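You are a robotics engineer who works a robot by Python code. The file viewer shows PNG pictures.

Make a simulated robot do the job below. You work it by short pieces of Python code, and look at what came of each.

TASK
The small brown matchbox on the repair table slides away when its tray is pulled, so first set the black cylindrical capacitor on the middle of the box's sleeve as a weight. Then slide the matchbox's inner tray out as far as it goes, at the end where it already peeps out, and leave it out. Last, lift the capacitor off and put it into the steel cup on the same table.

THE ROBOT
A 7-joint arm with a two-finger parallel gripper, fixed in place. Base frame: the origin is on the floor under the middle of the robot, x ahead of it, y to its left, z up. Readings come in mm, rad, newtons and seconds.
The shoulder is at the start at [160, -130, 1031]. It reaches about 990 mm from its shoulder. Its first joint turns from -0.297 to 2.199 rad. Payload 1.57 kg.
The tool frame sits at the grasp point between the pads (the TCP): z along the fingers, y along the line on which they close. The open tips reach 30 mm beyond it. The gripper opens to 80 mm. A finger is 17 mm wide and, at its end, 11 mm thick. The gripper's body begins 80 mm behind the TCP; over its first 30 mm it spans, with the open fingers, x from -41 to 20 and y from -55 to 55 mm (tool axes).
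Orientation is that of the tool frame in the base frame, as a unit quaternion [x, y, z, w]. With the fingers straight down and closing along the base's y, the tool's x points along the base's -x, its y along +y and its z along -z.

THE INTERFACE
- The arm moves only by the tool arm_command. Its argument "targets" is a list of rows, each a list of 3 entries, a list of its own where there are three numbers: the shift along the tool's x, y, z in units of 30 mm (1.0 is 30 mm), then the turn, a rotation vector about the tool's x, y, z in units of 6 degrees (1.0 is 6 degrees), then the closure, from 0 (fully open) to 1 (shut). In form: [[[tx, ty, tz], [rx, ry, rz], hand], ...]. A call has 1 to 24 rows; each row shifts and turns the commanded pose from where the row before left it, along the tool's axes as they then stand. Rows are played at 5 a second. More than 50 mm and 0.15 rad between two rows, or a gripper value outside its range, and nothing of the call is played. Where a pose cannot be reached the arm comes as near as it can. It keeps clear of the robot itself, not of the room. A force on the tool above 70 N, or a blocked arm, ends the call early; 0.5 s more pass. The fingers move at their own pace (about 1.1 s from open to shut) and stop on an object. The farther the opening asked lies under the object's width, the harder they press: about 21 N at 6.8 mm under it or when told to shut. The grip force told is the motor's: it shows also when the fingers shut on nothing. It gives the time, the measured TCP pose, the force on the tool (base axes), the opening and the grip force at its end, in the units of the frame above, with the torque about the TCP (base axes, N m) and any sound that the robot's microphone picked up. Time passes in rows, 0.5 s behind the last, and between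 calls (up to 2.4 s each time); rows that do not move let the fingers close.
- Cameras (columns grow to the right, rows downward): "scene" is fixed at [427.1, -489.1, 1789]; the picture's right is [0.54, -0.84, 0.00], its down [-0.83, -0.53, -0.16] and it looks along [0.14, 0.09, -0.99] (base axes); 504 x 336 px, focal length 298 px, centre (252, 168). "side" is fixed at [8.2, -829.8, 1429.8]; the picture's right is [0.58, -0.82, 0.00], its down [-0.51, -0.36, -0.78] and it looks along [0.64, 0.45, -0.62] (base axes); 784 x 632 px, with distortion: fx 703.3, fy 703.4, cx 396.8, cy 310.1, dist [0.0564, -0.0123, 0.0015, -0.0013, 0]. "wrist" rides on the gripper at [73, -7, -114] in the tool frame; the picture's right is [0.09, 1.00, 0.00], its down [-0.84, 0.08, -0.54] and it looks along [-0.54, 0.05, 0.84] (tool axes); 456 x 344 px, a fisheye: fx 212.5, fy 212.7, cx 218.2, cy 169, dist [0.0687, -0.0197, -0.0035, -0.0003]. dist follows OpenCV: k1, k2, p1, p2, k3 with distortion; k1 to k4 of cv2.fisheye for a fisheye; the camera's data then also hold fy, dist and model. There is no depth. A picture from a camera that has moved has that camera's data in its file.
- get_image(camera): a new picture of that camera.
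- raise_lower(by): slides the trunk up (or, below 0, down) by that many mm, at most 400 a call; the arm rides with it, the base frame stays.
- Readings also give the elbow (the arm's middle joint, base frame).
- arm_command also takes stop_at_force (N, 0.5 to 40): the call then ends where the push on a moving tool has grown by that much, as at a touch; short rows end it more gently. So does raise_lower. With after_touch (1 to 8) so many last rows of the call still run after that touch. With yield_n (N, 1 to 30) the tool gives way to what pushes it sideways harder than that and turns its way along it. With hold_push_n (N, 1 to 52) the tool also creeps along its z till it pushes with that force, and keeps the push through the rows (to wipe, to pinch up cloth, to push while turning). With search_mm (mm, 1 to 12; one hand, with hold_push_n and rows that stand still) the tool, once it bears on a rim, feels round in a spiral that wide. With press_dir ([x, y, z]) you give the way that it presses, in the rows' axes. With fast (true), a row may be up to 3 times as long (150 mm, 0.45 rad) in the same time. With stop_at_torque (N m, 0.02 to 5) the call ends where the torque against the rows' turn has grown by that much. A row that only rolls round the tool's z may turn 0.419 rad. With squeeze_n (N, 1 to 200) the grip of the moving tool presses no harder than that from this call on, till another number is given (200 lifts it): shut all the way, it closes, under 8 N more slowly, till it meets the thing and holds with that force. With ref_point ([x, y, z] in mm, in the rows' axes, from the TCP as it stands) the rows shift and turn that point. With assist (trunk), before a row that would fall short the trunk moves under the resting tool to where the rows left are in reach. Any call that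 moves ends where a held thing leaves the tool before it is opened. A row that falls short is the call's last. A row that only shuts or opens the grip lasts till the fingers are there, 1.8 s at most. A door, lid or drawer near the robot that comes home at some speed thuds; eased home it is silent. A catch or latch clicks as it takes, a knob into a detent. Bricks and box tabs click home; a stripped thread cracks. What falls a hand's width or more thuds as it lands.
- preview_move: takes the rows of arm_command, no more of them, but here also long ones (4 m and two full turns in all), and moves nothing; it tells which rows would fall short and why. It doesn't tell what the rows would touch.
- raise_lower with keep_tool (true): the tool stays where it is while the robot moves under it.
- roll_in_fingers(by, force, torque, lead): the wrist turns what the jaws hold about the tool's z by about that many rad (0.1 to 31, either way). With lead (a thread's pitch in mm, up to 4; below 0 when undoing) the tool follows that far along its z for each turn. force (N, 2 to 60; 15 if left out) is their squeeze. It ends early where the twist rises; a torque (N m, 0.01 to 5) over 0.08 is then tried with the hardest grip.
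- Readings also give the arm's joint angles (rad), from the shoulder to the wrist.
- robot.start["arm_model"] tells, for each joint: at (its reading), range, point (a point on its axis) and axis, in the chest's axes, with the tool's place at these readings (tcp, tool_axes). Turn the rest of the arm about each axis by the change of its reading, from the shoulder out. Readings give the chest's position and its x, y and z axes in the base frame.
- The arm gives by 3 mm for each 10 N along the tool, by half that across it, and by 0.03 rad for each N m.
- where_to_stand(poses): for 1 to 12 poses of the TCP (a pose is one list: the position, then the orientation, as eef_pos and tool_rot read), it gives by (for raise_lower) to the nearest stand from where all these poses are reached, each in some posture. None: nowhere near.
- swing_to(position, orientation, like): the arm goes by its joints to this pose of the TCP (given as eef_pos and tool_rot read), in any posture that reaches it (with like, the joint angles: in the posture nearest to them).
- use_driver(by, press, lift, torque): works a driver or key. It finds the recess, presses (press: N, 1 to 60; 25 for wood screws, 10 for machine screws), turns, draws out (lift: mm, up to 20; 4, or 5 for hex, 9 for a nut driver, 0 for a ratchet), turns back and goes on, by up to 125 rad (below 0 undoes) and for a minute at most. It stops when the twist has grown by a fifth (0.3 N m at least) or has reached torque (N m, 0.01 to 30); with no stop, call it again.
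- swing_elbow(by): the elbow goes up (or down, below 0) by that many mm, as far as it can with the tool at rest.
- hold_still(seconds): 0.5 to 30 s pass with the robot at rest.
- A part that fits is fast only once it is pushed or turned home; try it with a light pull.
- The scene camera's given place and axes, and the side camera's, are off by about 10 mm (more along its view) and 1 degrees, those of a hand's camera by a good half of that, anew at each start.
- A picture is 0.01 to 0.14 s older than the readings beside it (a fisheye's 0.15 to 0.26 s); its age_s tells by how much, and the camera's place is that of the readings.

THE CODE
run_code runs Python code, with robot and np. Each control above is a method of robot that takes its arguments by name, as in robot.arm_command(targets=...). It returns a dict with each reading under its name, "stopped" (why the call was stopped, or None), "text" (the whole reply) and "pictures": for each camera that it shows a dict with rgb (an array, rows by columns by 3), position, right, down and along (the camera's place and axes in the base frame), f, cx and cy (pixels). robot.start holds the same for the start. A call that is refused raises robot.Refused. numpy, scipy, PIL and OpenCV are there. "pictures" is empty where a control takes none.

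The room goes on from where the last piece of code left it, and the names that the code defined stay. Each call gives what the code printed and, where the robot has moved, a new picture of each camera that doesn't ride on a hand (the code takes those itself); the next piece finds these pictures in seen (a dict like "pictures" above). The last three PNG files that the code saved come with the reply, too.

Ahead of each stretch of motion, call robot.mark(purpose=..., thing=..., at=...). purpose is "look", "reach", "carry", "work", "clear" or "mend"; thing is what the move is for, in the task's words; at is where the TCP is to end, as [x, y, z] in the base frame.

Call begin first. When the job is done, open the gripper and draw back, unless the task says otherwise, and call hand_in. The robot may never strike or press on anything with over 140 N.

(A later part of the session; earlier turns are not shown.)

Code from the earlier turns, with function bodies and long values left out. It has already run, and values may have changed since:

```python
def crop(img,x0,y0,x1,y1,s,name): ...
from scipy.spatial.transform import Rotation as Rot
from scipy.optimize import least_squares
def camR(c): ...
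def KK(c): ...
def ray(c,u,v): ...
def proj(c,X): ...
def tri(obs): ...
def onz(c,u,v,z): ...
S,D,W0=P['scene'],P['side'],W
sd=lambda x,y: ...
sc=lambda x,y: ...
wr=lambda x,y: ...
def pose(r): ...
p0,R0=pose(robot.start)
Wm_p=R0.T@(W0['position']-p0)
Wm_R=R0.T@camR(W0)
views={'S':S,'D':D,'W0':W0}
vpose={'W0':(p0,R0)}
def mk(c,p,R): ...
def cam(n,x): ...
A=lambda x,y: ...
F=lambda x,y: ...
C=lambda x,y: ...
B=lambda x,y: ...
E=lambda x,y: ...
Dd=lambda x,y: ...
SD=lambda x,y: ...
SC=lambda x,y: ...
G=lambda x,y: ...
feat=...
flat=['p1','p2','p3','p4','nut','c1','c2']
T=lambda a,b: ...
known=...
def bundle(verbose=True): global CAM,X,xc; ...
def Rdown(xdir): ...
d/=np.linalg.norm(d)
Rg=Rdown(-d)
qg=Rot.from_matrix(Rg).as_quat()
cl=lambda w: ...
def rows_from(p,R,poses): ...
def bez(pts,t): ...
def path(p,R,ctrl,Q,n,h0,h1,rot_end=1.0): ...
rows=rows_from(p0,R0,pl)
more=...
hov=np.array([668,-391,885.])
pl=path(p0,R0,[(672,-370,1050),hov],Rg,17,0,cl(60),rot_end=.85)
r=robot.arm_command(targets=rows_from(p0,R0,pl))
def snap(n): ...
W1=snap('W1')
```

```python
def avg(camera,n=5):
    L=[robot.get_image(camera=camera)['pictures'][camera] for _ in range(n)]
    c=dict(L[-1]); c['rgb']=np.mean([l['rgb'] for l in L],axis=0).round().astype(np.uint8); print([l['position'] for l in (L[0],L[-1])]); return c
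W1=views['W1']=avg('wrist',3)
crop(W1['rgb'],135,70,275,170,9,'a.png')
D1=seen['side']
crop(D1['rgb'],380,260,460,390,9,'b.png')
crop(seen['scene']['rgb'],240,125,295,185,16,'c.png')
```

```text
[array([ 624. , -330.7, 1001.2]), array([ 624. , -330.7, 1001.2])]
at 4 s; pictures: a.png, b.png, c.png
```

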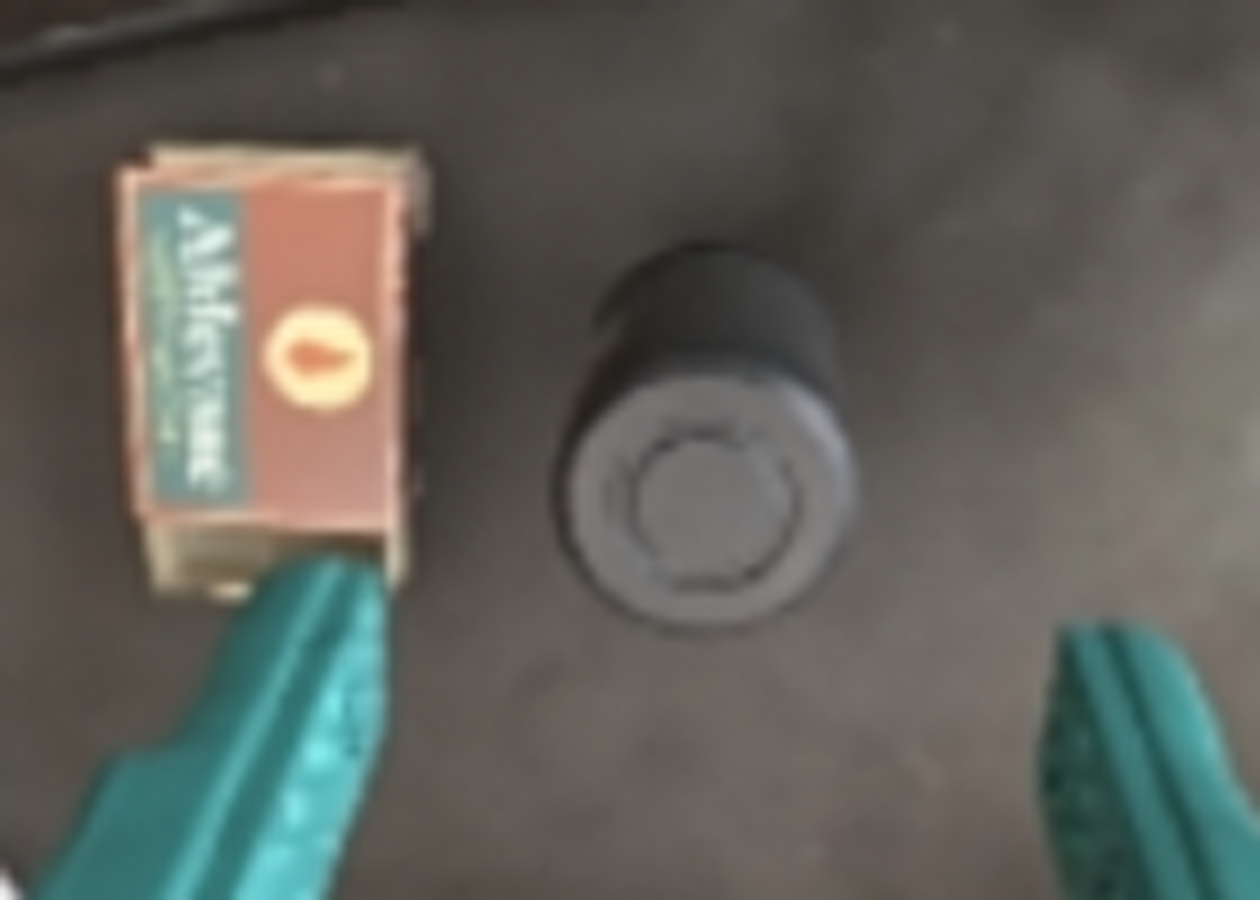

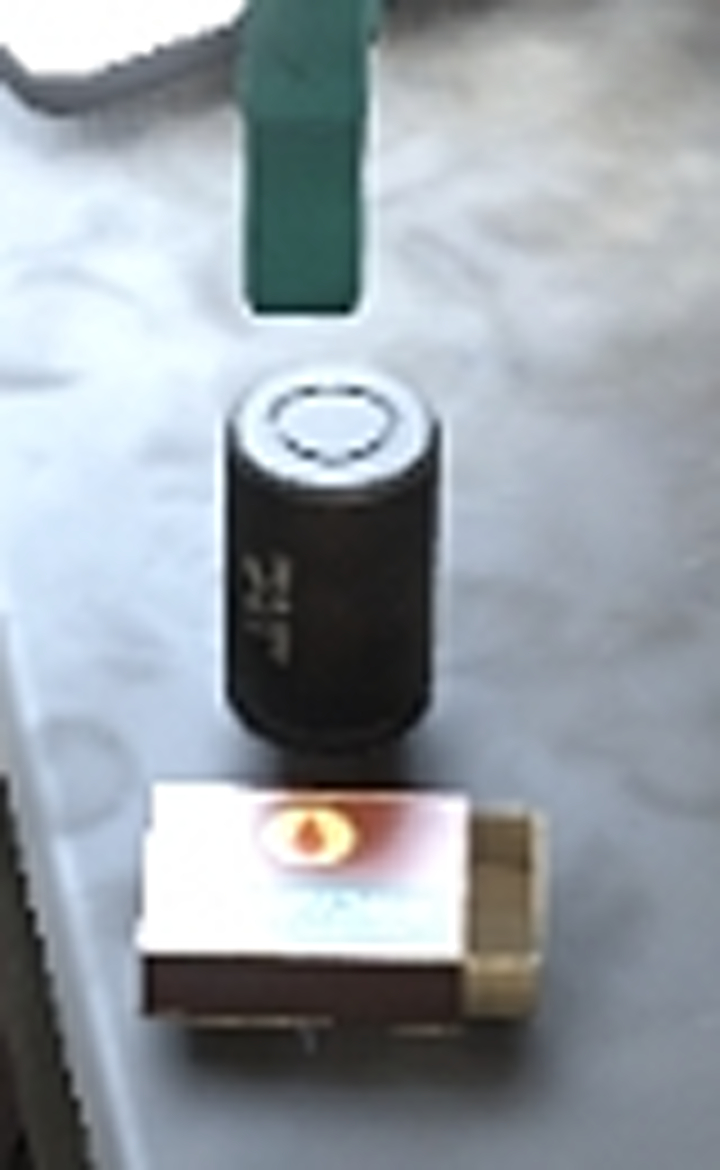

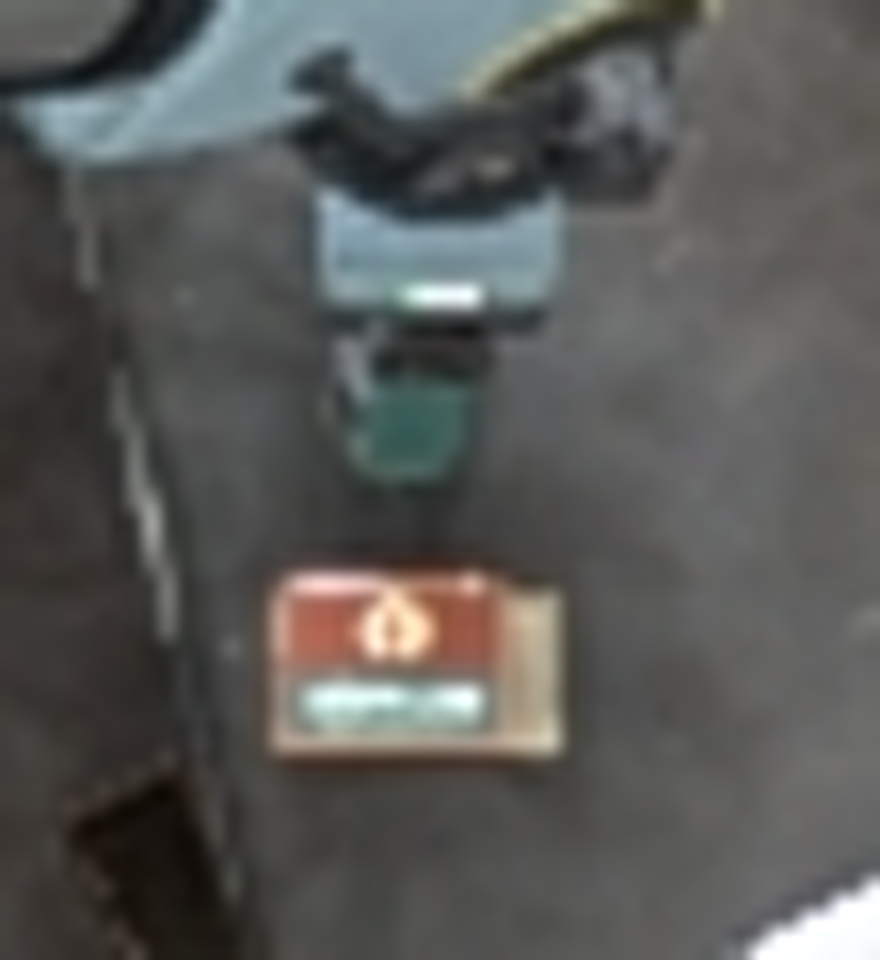

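```python
a1=lambda x,y:('W1',135+x/9,70+y/9); f1=lambda x,y:('W1',x/3,y/3)
for k,o in {'captop':a1(709,503),'flame':a1(318,358),'b1':a1(410,172),'b2':a1(403,533),'b3':a1(135,519),'b4':a1(115,168),'t1':a1(403,590),'t2':a1(152,594),
 'p1':f1(369,449),'p2':f1(504,641),'p3':f1(238,512),'nut':f1(905,344),'c1':f1(696,645),'c2':f1(699,695),'st1':f1(1239,577),'st2':f1(1148,634),'k3':f1(1139,99),'k4':f1(1091,57)}.items(): feat[k].append(o)
feat['p3']=[o for o in feat['p3'] if o[0]!='W0']; feat['t1']=feat['t1'][:2]; feat.pop('k2')
p1,R1=pose(r)
known+=[(p1+R1@[0,-40.5,30],('D',380+304/9,260+315/9)),(p1+R1@[0,-40.5,30],('S',240+405/16,125+483/16))]
bundle()
def tf(Xb,pp=None): 
    p,R=pp or pose(r); return R.T@(Xb-p)
for k in ['captop','b1','b2','b3','b4','t1','t2']: print(k,tf(X[k]))
c=CAM['W1']
for px in [(553,490),(860,490),(705,637),(710,350)]: print(tf(onz(c,*a1(*px)[1:],X['captop'][2]-2)))
print(tf(onz(c,*a1(715,243)[1:],752)))
```

```text
cost 23.289107109422826 193 table 751.807628984381 1.8607537602673574
[[ 0.01 -0.63 -0.19  1.11  0.07  0.03]
 [-0.29 -0.19 -0.08 -0.28 -0.38  0.47]
 [ 0.76  0.23 -1.08  0.68 -0.65  0.18]]
captop [ 667.31 -392.34  804.78] [0.81 0.84 1.81] [0.16 0.29 0.5  0.22]
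flame [ 621.75 -419.59  764.53] [0.76 0.95 1.9 ] [0.11 0.29 0.33 0.17]
p1 [ 593.78 -515.91  751.34] [0.88 1.35 1.89] [0.24 0.54 0.49 0.49]
p2 [ 707.98 -582.15  752.28] [1.2  1.65 1.94] [0.17 0.4  0.15 0.36]
p3 [ 542.92 -601.41  751.84] [1.11 1.73 1.94] [0.57 0.29 1.22]
p4 [ 658.56 -667.59  751.89] [1.65 1.95 2.09] [0.1  0.29]
nut [ 758.09 -327.04  751.7 ] [1.2  0.89 1.91] [0.21 0.18 0.24 0.21]
c1 [ 797.43 -520.43  750.77] [1.52 1.61 2.07] [0.6  0.73 0.06 0.42]
c2 [ 826.62 -550.14  752.8 ] [1.93 1.87 2.2 ] [2.11 0.77 0.55 1.07]
st1 [ 949.41 -279.77  825.59] [2.11 1.19 1.8 ] [0.22 0.54 0.34 0.43]
st2 [ 929.32 -334.23  826.08] [2.07 1.16 1.92] [0.65 0.81 0.37 0.28]
k1 [1060.97    7.    114.4 ] [6.42 3.62 9.14] [0.04 0.02]
k3 [1109.86  224.48  108.04] [ 7.68  5.58 10.93] [0.18 0.12 0.34]
k4 [1004.79  192.88  116.32] [6.18 4.94 9.96] [0.23 0.16 0.26]
b1 [ 618.16 -391.7   763.71] [0.74 0.85 1.97] [0.12 0.62 0.09]
b2 [ 644.44 -434.26  764.01] [0.84 1.02 1.97] [0.11 0.66 0.12]
b3 [ 611.92 -454.79  764.2 ] [0.79 1.08 1.91] [0.1  0.56 0.09]
b4 [ 585.17 -412.68  764.21] [0.73 0.96 1.92] [0.24 0.55 0.38]
t1 [ 649.51 -445.07  762.43] [2.49 1.81 3.27] [0.09 0.23]
t2 [ 619.47 -464.05  763.32] [0.81 1.12 1.92] [0.08 0.41 0.1 ]
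cup [ 426.63 -702.91  816.61] [2.11 1.93 3.43] [0.05 0.16]
captop [-1.19 -2.51 82.53]
b1 [ 25.54 -43.88 123.47]
b2 [-24.48 -44.1  123.39]
b3 [-24.69 -82.56 123.2 ]
b4 [ 25.2  -82.98 122.96]
t1 [-36.32 -45.52 125.02]
t2 [-36.54 -81.05 124.13]
[ -1.91 -20.55  84.53]
[ 1.07 14.28 84.52]
[-18.97  -1.88  84.61]
[16.03 -3.98 84.45]
[ 16.09  -4.52 135.23]
at 4 s; pictures: none, as the robot has not moved
```

```python
c=CAM['D']
rim=[(131,280),(165,188),(230,122),(330,91),(480,112),(600,190),(665,290),(678,370),(660,455),(595,525),(460,568),(330,540),(220,468),(160,385)]
def fitc(Pts):
    Pts=np.array(Pts)[:,:2]; s=least_squares(lambda x:np.linalg.norm(Pts-x[:2],axis=1)-x[2],np.r_[Pts.mean(0),30]); return s.x,np.abs(s.fun).max()
for z in (812,817,822,827): print(z,fitc([onz(c,490+x/8,490+y/8,z) for x,y in rim]))
print(fitc([onz(c,490+x/8,490+y/8,752) for x,y in [(138,660),(170,730),(250,800),(380,832),(470,815),(525,770)]]))
for z in (752,755,758): print(z,[np.linalg.norm(onz(c,490+x/8,490+y/8,z)[:2]-X['cup'][:2]) for x,y in [(230,460),(310,446),(410,470),(505,540)]])
print('cap',np.linalg.norm(onz(c,*SD(316,210)[1:],802)-onz(c,*SD(531,213)[1:],802)))
```

```text
812 (array([ 431.12, -701.14,   33.86]), np.float64(0.5864593346020257))
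817 (array([ 427.69, -702.17,   33.58]), np.float64(0.5817254290351954))
822 (array([ 424.27, -703.19,   33.31]), np.float64(0.5769915234016523))
827 (array([ 420.85, -704.21,   33.04]), np.float64(0.5722576177957421))
(array([ 424.6 , -702.99,   27.84]), np.float64(0.33242296045398234))
752 [np.float64(26.519176435054064), np.float64(25.60478788746781), np.float64(24.85734811095569), np.float64(25.32506341203301)]
755 [np.float64(25.109075961435153), np.float64(23.7037953516786), np.float64(22.841531683483513), np.float64(23.86005219238695)]
758 [np.float64(23.786315725363874), np.float64(21.827651398493913), np.float64(20.83069850642771), np.float64(22.480331638251407)]
cap 34.32274007613406
at 4 s; pictures: none, as the robot has not moved
```

```python
d=(X['b2']+X['b3']-X['b1']-X['b4']); d[2]=0; d/=np.linalg.norm(d); print(d.round(4).tolist())
Rg=Rdown(-d)
g=np.array([667.1,-392.4,812.])
robot.mark(purpose='reach',thing='black cylindrical capacitor',at=g.tolist())
p,R=pose(r)
pl=path(p,R,[g+[0,0,40],g],Rg,7,cl(60),cl(52),rot_end=.6)
r=robot.arm_command(targets=rows_from(p,R,pl)); print(r['text'])
W2=snap('W2'); crop(W2['rgb'],60,70,300,230,5,'a.png')
Z=[[0,0,0],[0,0,0]]
if r['stopped'] is None and np.linalg.norm(r['force'])<2:
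    r=robot.arm_command(targets=[Z+[1.0],Z+[1.0]],squeeze_n=15); print(r['text'])
    W3=snap('W3'); crop(W3['rgb'],60,70,300,230,5,'b.png')
```

```text
[0.5308, -0.8475, 0.0]
time: 6.1
eef_pos: [666.7, -392.8, 810.9]
tool_rot: [0.487, 0.874, 0.0, -0.004]
force: [0.3, 0.2, 0.1]
wrist_torque: [-0.03, -0.01, 0.01]
width: 52.3
grasp_force: 0.1
joint angles: [0.38, 0.794, -0.14, 1.658, 0.152, 0.709, 0.419]
elbow: [451.5, -249.4, 1285.4]
joints allow a turn about the tool's z of: [3.316, -4.363]
trunk travel left (down, up): [-606.0, 184.0]
chest position: [160.7, -0.7, 1029.5]
chest axes: [[1.0, 0.0, -0.0006], [0.0, 1.0, 0.0002], [0.0006, -0.0002, 1.0]]
time: 7.7
eef_pos: [666.3, -393.3, 811.2]
tool_rot: [0.486, 0.874, 0.003, -0.003]
force: [0.7, 0.5, 0.2]
mean force: [0.02, 0.05, 0.1]
wrist_torque: [-0.01, 0.02, -0.04]
width: 34.1
grasp_force: 12.5
joint angles: [0.389, 0.792, -0.134, 1.66, 0.157, 0.707, 0.41]
elbow: [446.1, -253.5, 1283.4]
joints allow a turn about the tool's z of: [3.316, -4.363]
trunk travel left (down, up): [-606.0, 184.0]
chest position: [160.7, -0.7, 1029.5]
chest axes: [[1.0, 0.0, -0.0006], [0.0, 1.0, 0.0002], [0.0006, -0.0002, 1.0]]
at 8 s; pictures: scene, side, a.png, b.png
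```

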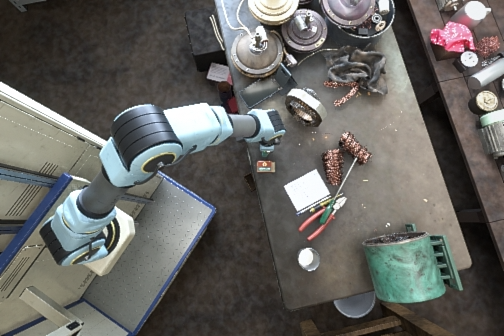

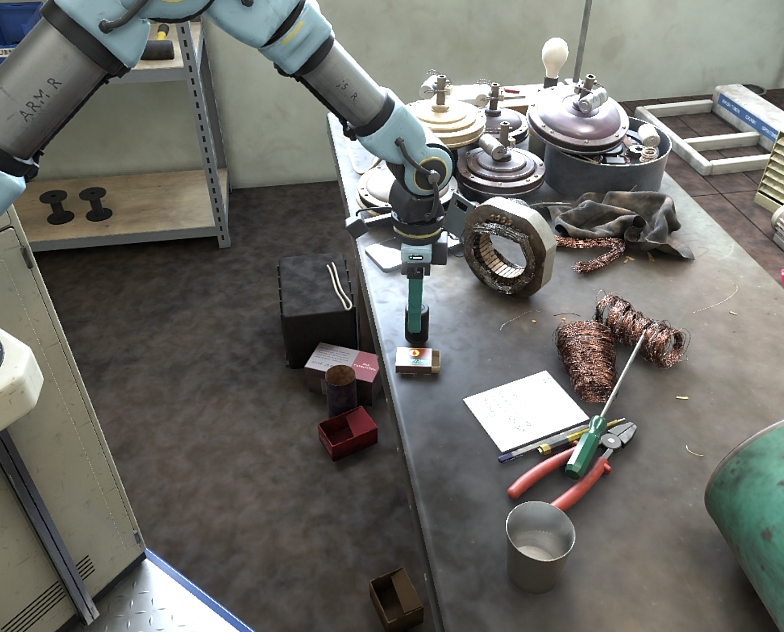

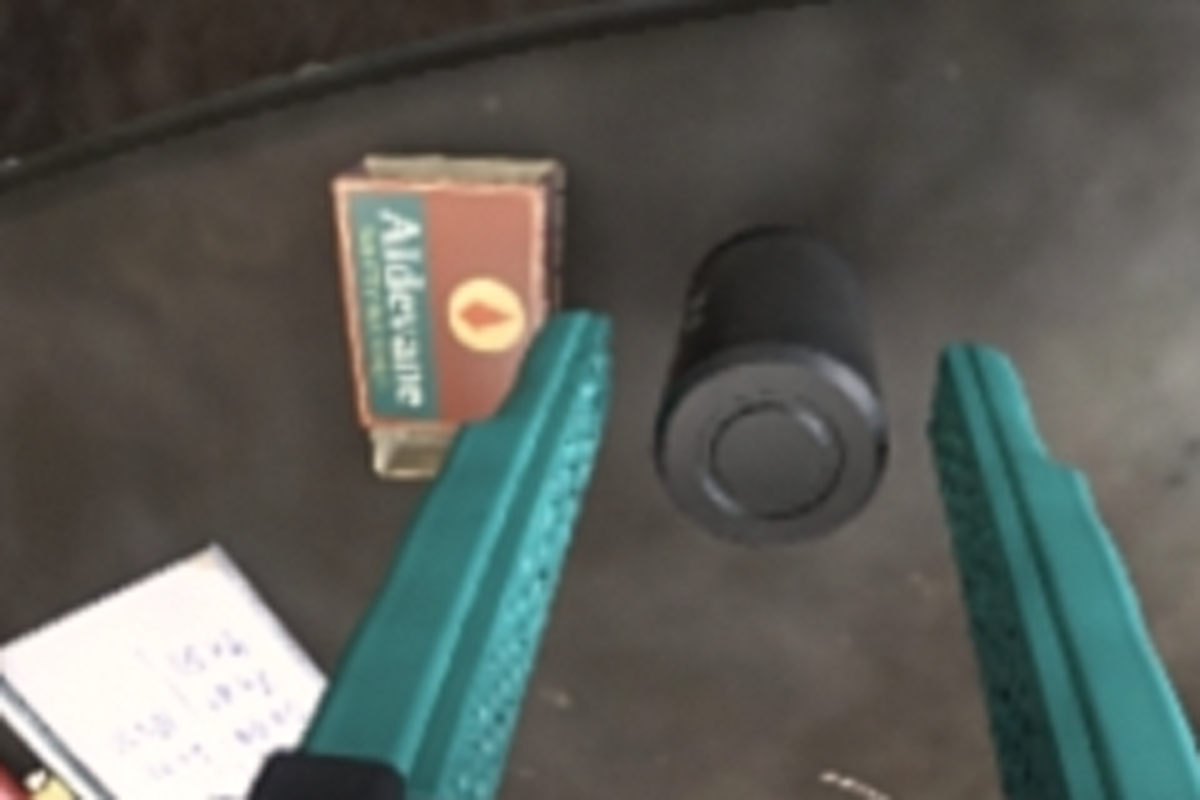

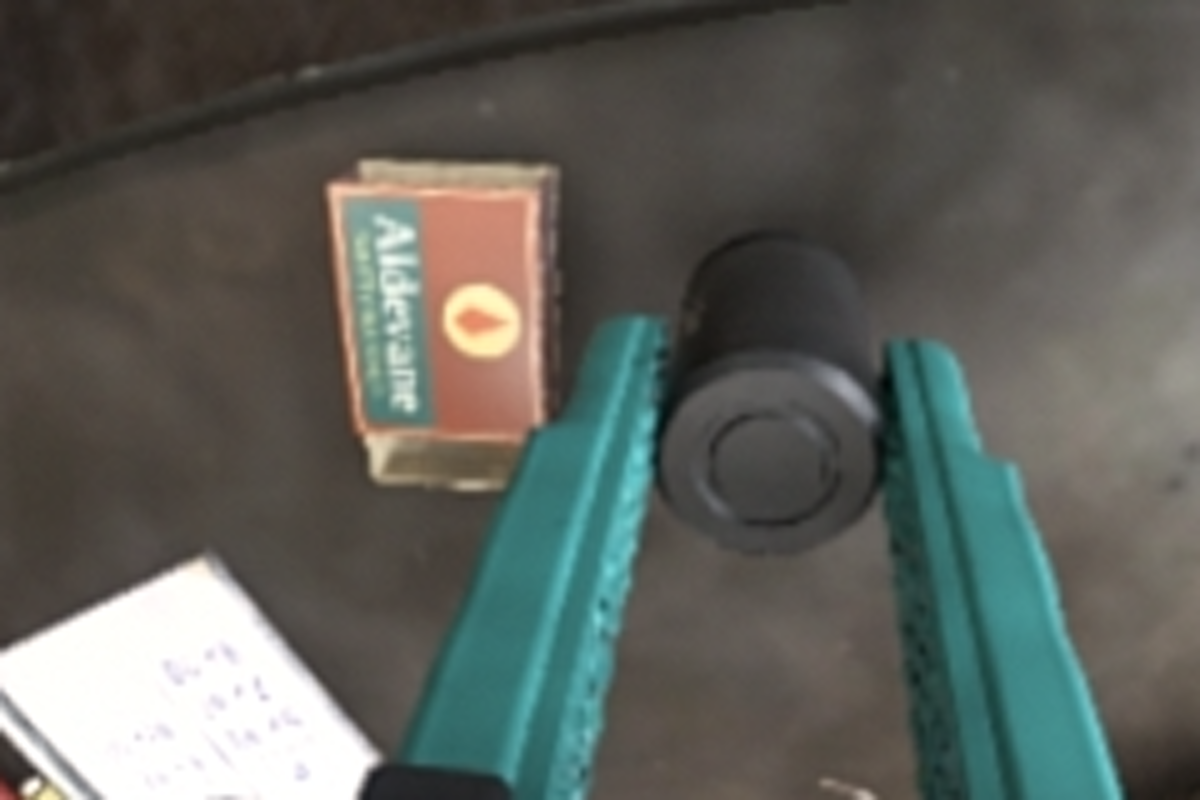

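```python
a3=lambda x,y:('W3',60+x/5,70+y/5); a2=lambda x,y:('W2',60+x/5,70+y/5)
for k,o in {'captop':a3(772,464),'flame':a3(482,320),'b1':a3(543,188),'b3':a3(355,432),'b4':a3(326,182),'t2':a3(370,484),'p1':a3(206,554)}.items(): feat[k].append(o)
for k,o in {'captop':a2(774,456),'flame':a2(487,315),'b1':a2(548,183),'b3':a2(361,424),'b4':a2(332,177),'t2':a2(375,476),'p1':a2(216,544)}.items(): feat[k].append(o)
feat['u1']=[a3(558,164),a2(564,160),a1(425,150)]; feat['u4']=[a3(360,160),a2(366,155),a1(150,146),SD(234,797)]
bundle()
for k in ['captop','b1','b2','b3','b4','t2','u1','u4']: print(k,tf(X[k]))
crop(W3['rgb'],115,90,195,180,11,'a.png')
crop(seen['side']['rgb'],380,280,460,390,9,'b.png')
```

```text
cost 46.29112556399859 235 table 749.553344828692 1.8979504597272792
[[-0.02 -0.56 -0.34  1.09  0.12  0.07]
 [-0.14  0.26 -0.36 -0.16 -0.43  0.56]
 [ 0.75  0.3  -1.01  0.84 -0.61  0.23]]
captop [ 666.79 -393.15  802.69] [0.74 0.88 1.86] [0.55 0.48 0.41 0.9  0.6  1.96]
flame [ 621.74 -420.01  762.05] [0.55 0.95 1.85] [0.05 0.3  0.53 0.41 0.1  1.51]
p1 [ 593.76 -516.83  748.73] [0.73 1.38 1.82] [0.27 0.57 0.26 0.33 0.26 1.77]
p2 [ 708.27 -583.62  750.03] [1.18 1.73 1.99] [0.27 0.42 0.22 0.49]
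p3 [ 542.35 -602.92  749.54] [1.12 1.76 1.97] [0.52 0.23 1.  ]
p4 [ 658.35 -669.39  749.58] [1.64 2.03 2.12] [0.09 0.26]
nut [ 758.86 -327.31  749.64] [1.24 0.96 1.96] [0.25 0.14 0.51 0.45]
c1 [ 798.18 -521.59  748.65] [1.52 1.66 2.09] [0.65 0.73 0.2  0.38]
c2 [ 827.34 -551.45  750.79] [1.84 1.93 2.29] [1.99 0.75 0.49 0.84]
st1 [ 950.29 -280.15  824.51] [2.18 1.23 1.87] [0.29 0.56 0.53 0.66]
st2 [ 930.21 -334.7   824.99] [2.01 1.24 2.03] [0.82 0.8  0.18 0.48]
k1 [1060.39    7.12  113.87] [6.18 3.57 9.03] [0.11 0.06]
k3 [1109.26  224.73  108.33] [ 7.47  5.52 10.79] [0.29 0.1  0.4 ]
k4 [1004.39  193.38  116.1 ] [5.9  4.82 9.77] [0.23 0.13 0.11]
b1 [ 618.03 -392.42  761.8 ] [0.56 0.82 1.94] [0.12 0.66 0.18 1.19 0.8 ]
b2 [ 644.64 -435.06  761.84] [0.84 1.06 2.04] [0.19 0.65 0.19]
b3 [ 611.97 -455.36  761.42] [0.6  1.14 1.82] [0.28 0.55 0.55 0.22 1.67]
b4 [ 585.33 -413.28  761.67] [0.61 0.95 1.83] [0.36 0.6  0.51 1.07 0.85]
t1 [ 649.6  -445.84  760.19] [2.49 1.84 3.28] [0.09 0.23]
t2 [ 619.45 -464.78  760.73] [0.6  1.17 1.81] [0.17 0.42 0.42 0.25 1.51]
cup [ 425.79 -704.82  813.81] [2.15 1.98 3.44] [0.04 0.12]
u1 [ 617.7  -392.43  747.67] [ 0.81  3.96 13.22] [0.86 0.95 0.13]
u4 [ 585.86 -413.41  746.34] [0.6  0.93 1.91] [0.76 1.13 0.45 0.1 ]
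captop [-0.21  0.48  8.51]
b1 [ 25.81 -40.66  49.51]
b2 [-24.45 -40.55  49.07]
b3 [-24.46 -79.01  49.4 ]
b4 [ 25.35 -79.44  49.55]
t2 [-36.41 -77.63  50.  ]
u1 [ 25.86 -40.97  63.64]
u4 [ 24.83 -79.1   64.88]
at 8 s; pictures: a.png, b.png
```

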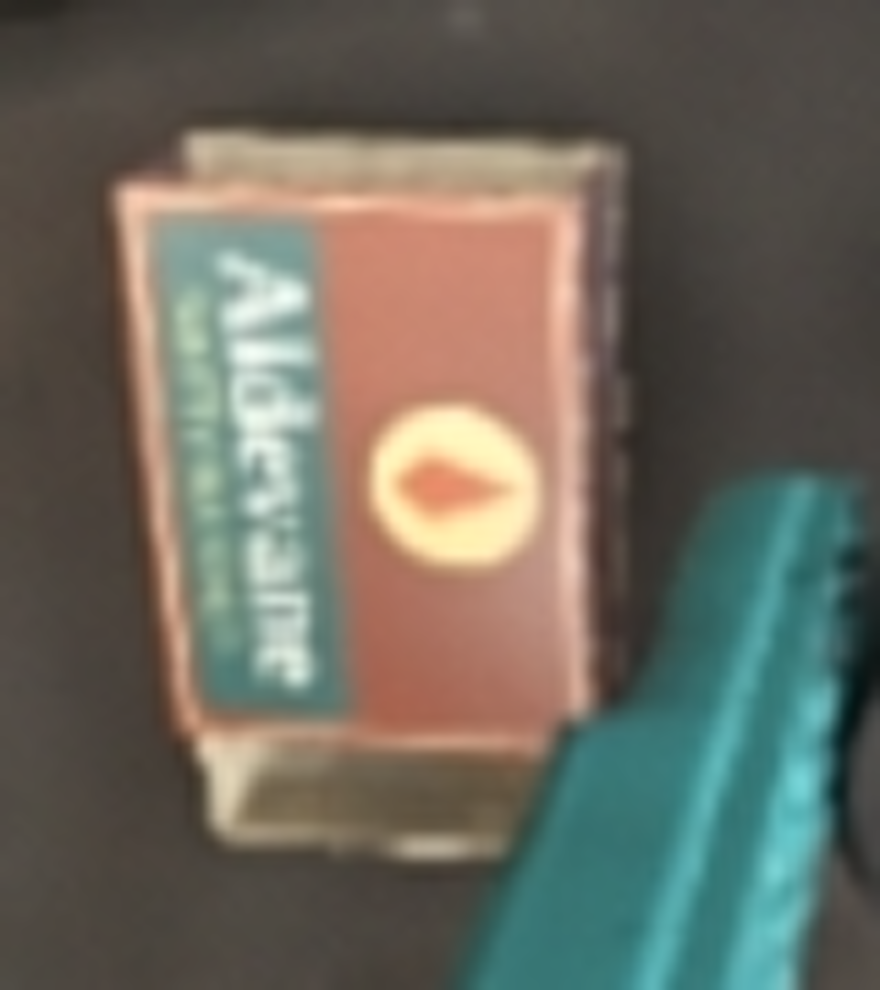

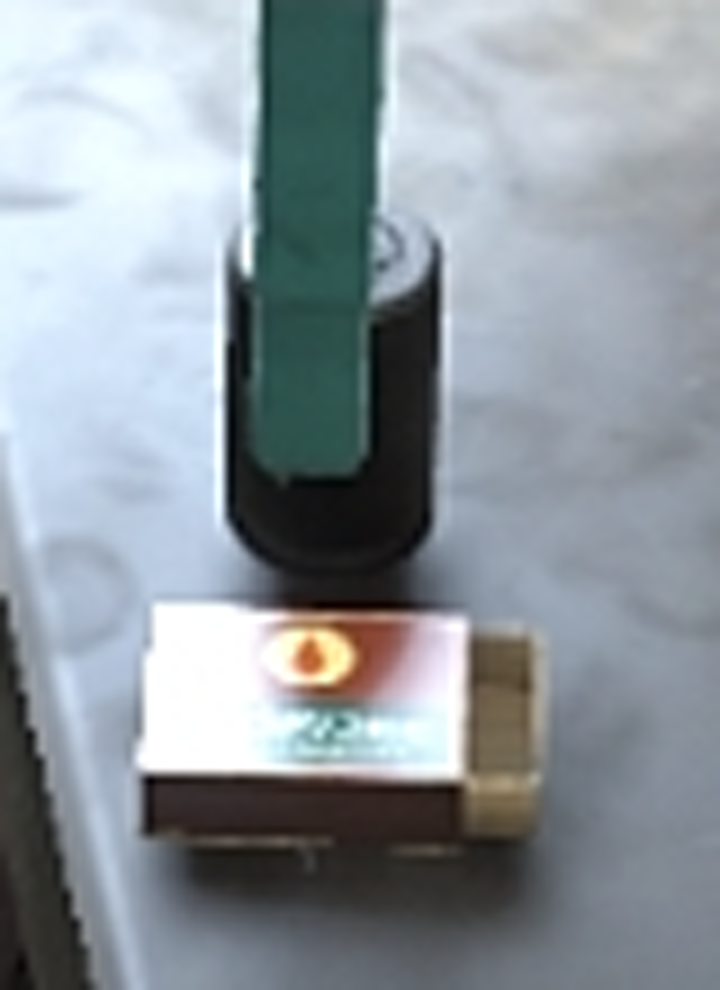

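```python
p,R=pose(r); pg=p.copy()
tgt=p+Rg@[1.3,-60.2,0]+[0,0,20]
robot.mark(purpose='carry',thing='capacitor onto the middle of the matchbox sleeve',at=(tgt-[0,0,6]).tolist())
pl=path(p,R,[p+[0,0,48],tgt+[0,0,26],tgt],R,10,1,1)
print(np.array([R.T@(q-p) for q,_,_ in pl]))
r=robot.arm_command(targets=rows_from(p,R,pl)); print(r['text'])
W4=snap('W4'); crop(W4['rgb'],60,70,300,230,5,'a.png')
crop(robot.get_image(camera='side')['pictures']['side']['rgb'],380,280,460,390,9,'b.png')
```

```text
[[  0.02  -0.05  -2.59]
 [  0.09  -0.87  -9.58]
 [  0.23  -4.13 -19.4 ]
 [  0.45 -11.69 -29.37]
 [  0.72 -23.47 -36.21]
 [  0.97 -36.95 -38.22]
 [  1.17 -49.17 -35.48]
 [  1.26 -57.24 -29.14]
 [  1.26 -59.94 -22.71]
 [  1.24 -60.16 -20.13]]
time: 10.2
eef_pos: [614.4, -423.7, 831.2]
tool_rot: [0.486, 0.874, 0.003, -0.003]
force: [0.9, 0.3, -0.7]
wrist_torque: [0.03, -0.02, -0.05]
width: 34.1
grasp_force: 12.6
joint angles: [0.475, 0.705, -0.138, 1.77, 0.148, 0.684, 0.318]
elbow: [416.2, -269.0, 1312.3]
joints allow a turn about the tool's z of: [3.316, -4.363]
trunk travel left (down, up): [-606.0, 184.0]
chest position: [160.7, -0.7, 1029.5]
chest axes: [[1.0, 0.0, -0.0006], [0.0, 1.0, 0.0002], [0.0006, -0.0002, 1.0]]
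at 10 s; pictures: scene, side, a.png, b.png
```

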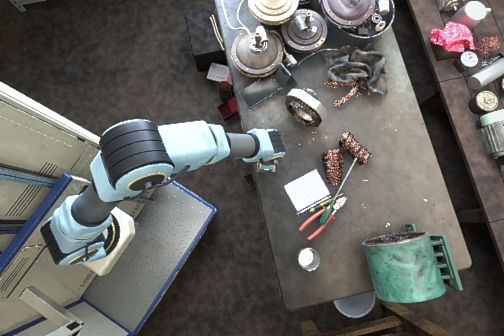

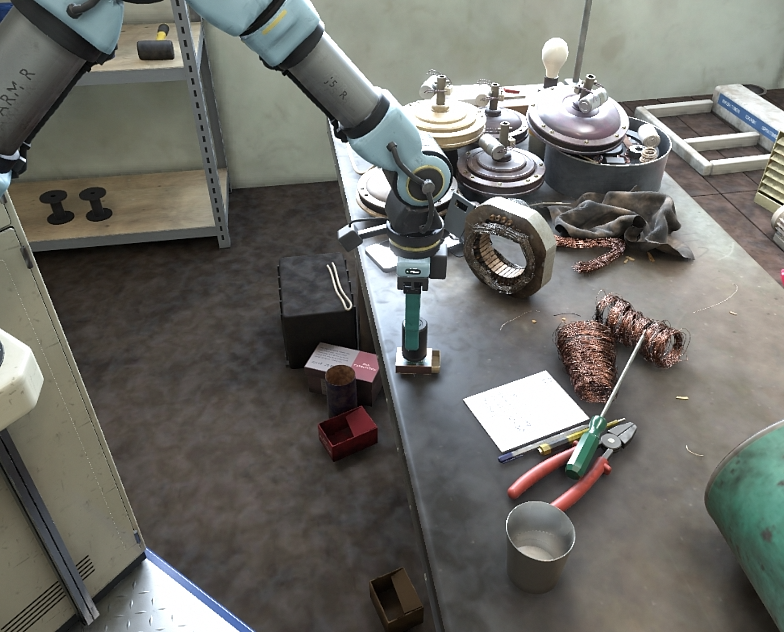

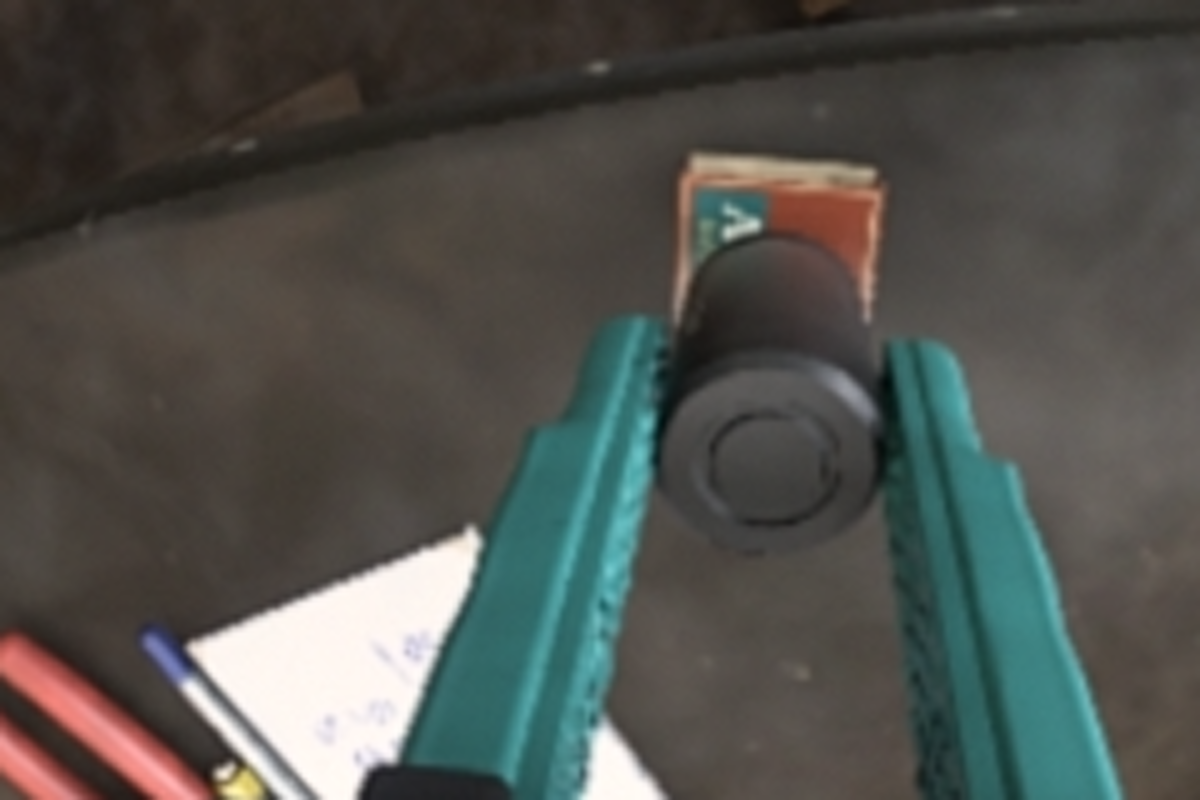

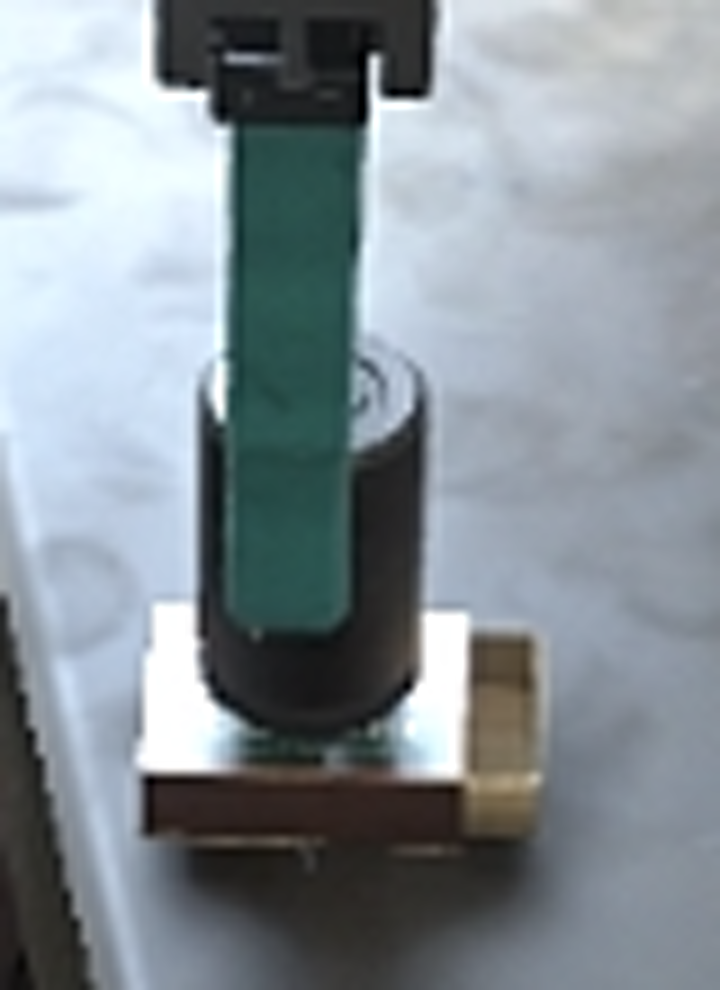

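```python
r=robot.arm_command(targets=[[[0.1/30,0,1.5/30],[0,0,0],1.0]]*6,stop_at_force=2.0); print(r['text']); print(pose(r)[0]-pg)
W5=snap('W5'); crop(W5['rgb'],60,70,300,230,5,'a.png')
crop(robot.get_image(camera='side')['pictures']['side']['rgb'],380,280,460,390,9,'b.png')
```

```text
time: 11.7
eef_pos: [614.2, -423.9, 827.0]
tool_rot: [0.486, 0.874, 0.003, -0.004]
force: [0.0, -0.3, -0.2]
wrist_torque: [-0.01, 0.03, 0.01]
width: 34.1
grasp_force: 13.1
joint angles: [0.476, 0.716, -0.136, 1.768, 0.15, 0.675, 0.318]
elbow: [416.6, -270.5, 1311.0]
joints allow a turn about the tool's z of: [3.316, -4.363]
trunk travel left (down, up): [-605.0, 185.0]
chest position: [160.7, -0.7, 1029.5]
chest axes: [[1.0, 0.0, -0.0006], [0.0, 1.0, 0.0002], [0.0006, -0.0002, 1.0]]
stopped in row 5: the force on the tool changed by as much as was asked; the commanded pose now lies on the row's line, as far along as the tool got
[-52.1 -30.6  15.8]
at 12 s; pictures: scene, side, a.png, b.png
```

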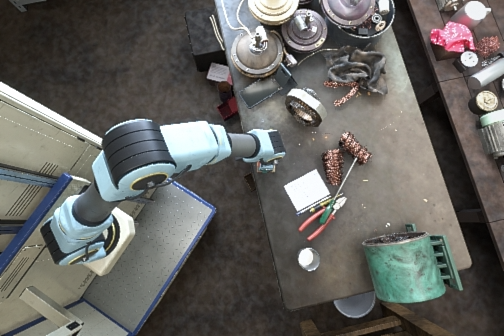

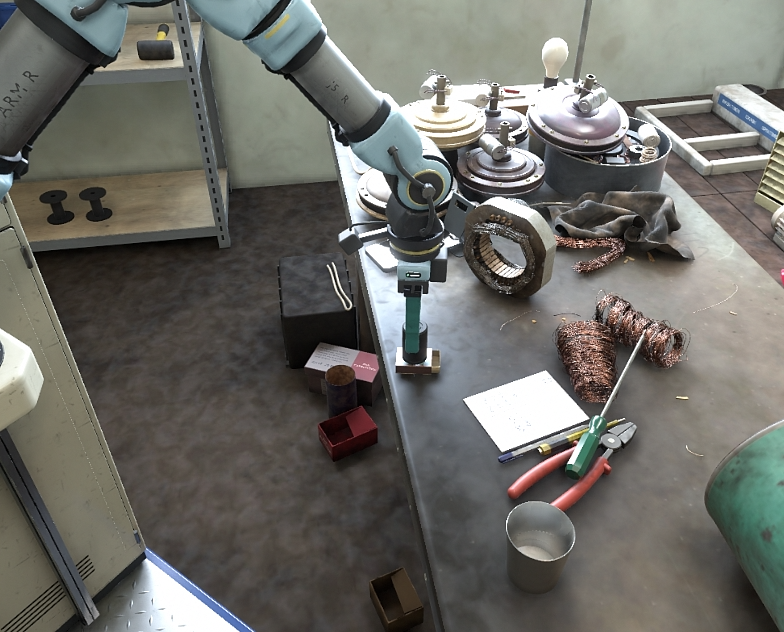

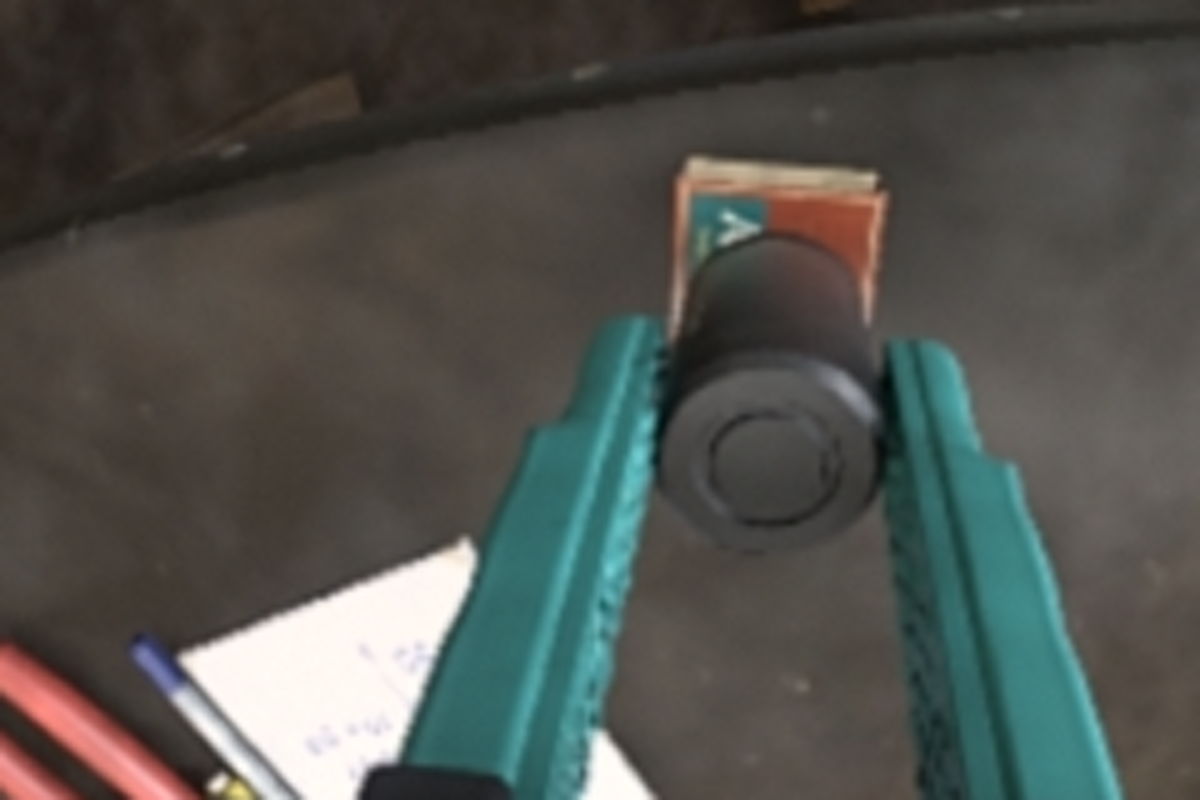

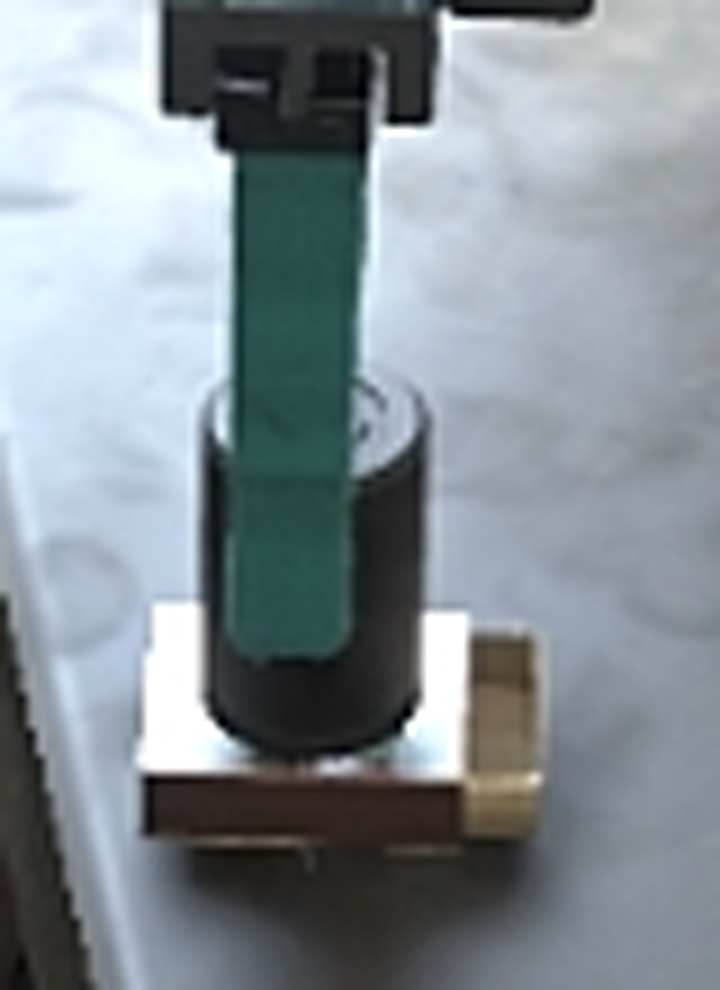

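```python
c=CAM['D']; p,R=pose(r)
def side_t(x,y,yt,x0=380,y0=280,s=9):
    p,R=pose(r); o,dd=ray(CAM['D'],x0+x/s,y0+y/s); o=Rg.T@(o-p); dd=Rg.T@dd; return o+dd*(yt-o[1])/dd[1]
print('tip',side_t(289,660,-26),side_t(289,660,-28),side_t(228,630,-27),side_t(351,630,-27))
print('sleeve top',side_t(139,772,-19.3),side_t(465,778,-19.3))
print('sleeve bottom',side_t(142,843,-19.3),side_t(463,852,-19.3))
print('tray',side_t(543,780,-18),side_t(540,838,-18))
print('cap bottom',side_t(313,757,-16))
```

```text
tip [  1.4 -26.   34.8] [  1.34 -28.    33.  ] [ 10.53 -27.    28.24] [ -7.86 -27.    27.51]
sleeve top [ 24.65 -19.3   64.98] [-25.57 -19.3   64.11]
sleeve bottom [ 24.32 -19.3   80.03] [-25.61 -19.3   79.78]
tray [-37.57 -18.    65.23] [-37.47 -18.    77.51]
cap bottom [ -2.08 -16.    63.78]
at 12 s; pictures: none, as the robot has not moved
```

```python
p,R=pose(r); pc=p.copy()
robot.mark(purpose='clear',thing='capacitor',at=p.tolist())
r=robot.arm_command(targets=[Z+[cl(52)]]); print(r['text'])
p,R=pose(r)
tg=pc+Rg@[-37.6,0.3,42.3]
robot.mark(purpose='reach',thing="matchbox's inner tray",at=tg.tolist())
pl=path(p,R,[pc+Rg@[-37.6,0.3,8],tg],Rg,8,cl(52),cl(52))
r=robot.arm_command(targets=rows_from(p,R,pl)); print(r['text']); print(Rg.T@(pose(r)[0]-pc))
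W6=snap('W6'); crop(W6['rgb'],60,50,300,210,5,'a.png')
crop(robot.get_image(camera='side')['pictures']['side']['rgb'],380,280,480,390,9,'b.png')
```

```text
time: 12.5
eef_pos: [614.0, -424.1, 826.7]
tool_rot: [0.486, 0.874, 0.003, -0.004]
force: [-0.1, -0.1, 0.3]
mean force: [-0.05, 0.15, -0.13]
wrist_torque: [0.01, 0.01, -0.02]
width: 51.8
grasp_force: 0.0
joint angles: [0.476, 0.714, -0.136, 1.772, 0.15, 0.674, 0.316]
elbow: [416.6, -270.5, 1311.0]
joints allow a turn about the tool's z of: [3.316, -4.363]
trunk travel left (down, up): [-605.0, 185.0]
chest position: [160.7, -0.7, 1029.5]
chest axes: [[1.0, 0.0, -0.0005], [0.0, 1.0, 0.0002], [0.0005, -0.0002, 1.0]]
time: 14.4
eef_pos: [633.8, -456.7, 784.0]
tool_rot: [0.485, 0.874, -0.002, 0.003]
force: [0.4, -1.0, -0.2]
wrist_torque: [0.01, -0.01, -0.01]
width: 51.8
grasp_force: 0.2
joint angles: [0.513, 0.843, -0.129, 1.648, 0.154, 0.654, 0.295]
elbow: [443.4, -296.3, 1269.7]
joints allow a turn about the tool's z of: [3.316, -4.189]
trunk travel left (down, up): [-605.0, 185.0]
chest position: [159.9, -0.9, 1029.3]
chest axes: [[1.0, 0.0, -0.0006], [0.0, 1.0, 0.0002], [0.0006, -0.0002, 1.0]]
[-38.2  -0.8  43. ]
at 14 s; pictures: scene, side, a.png, b.png
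```

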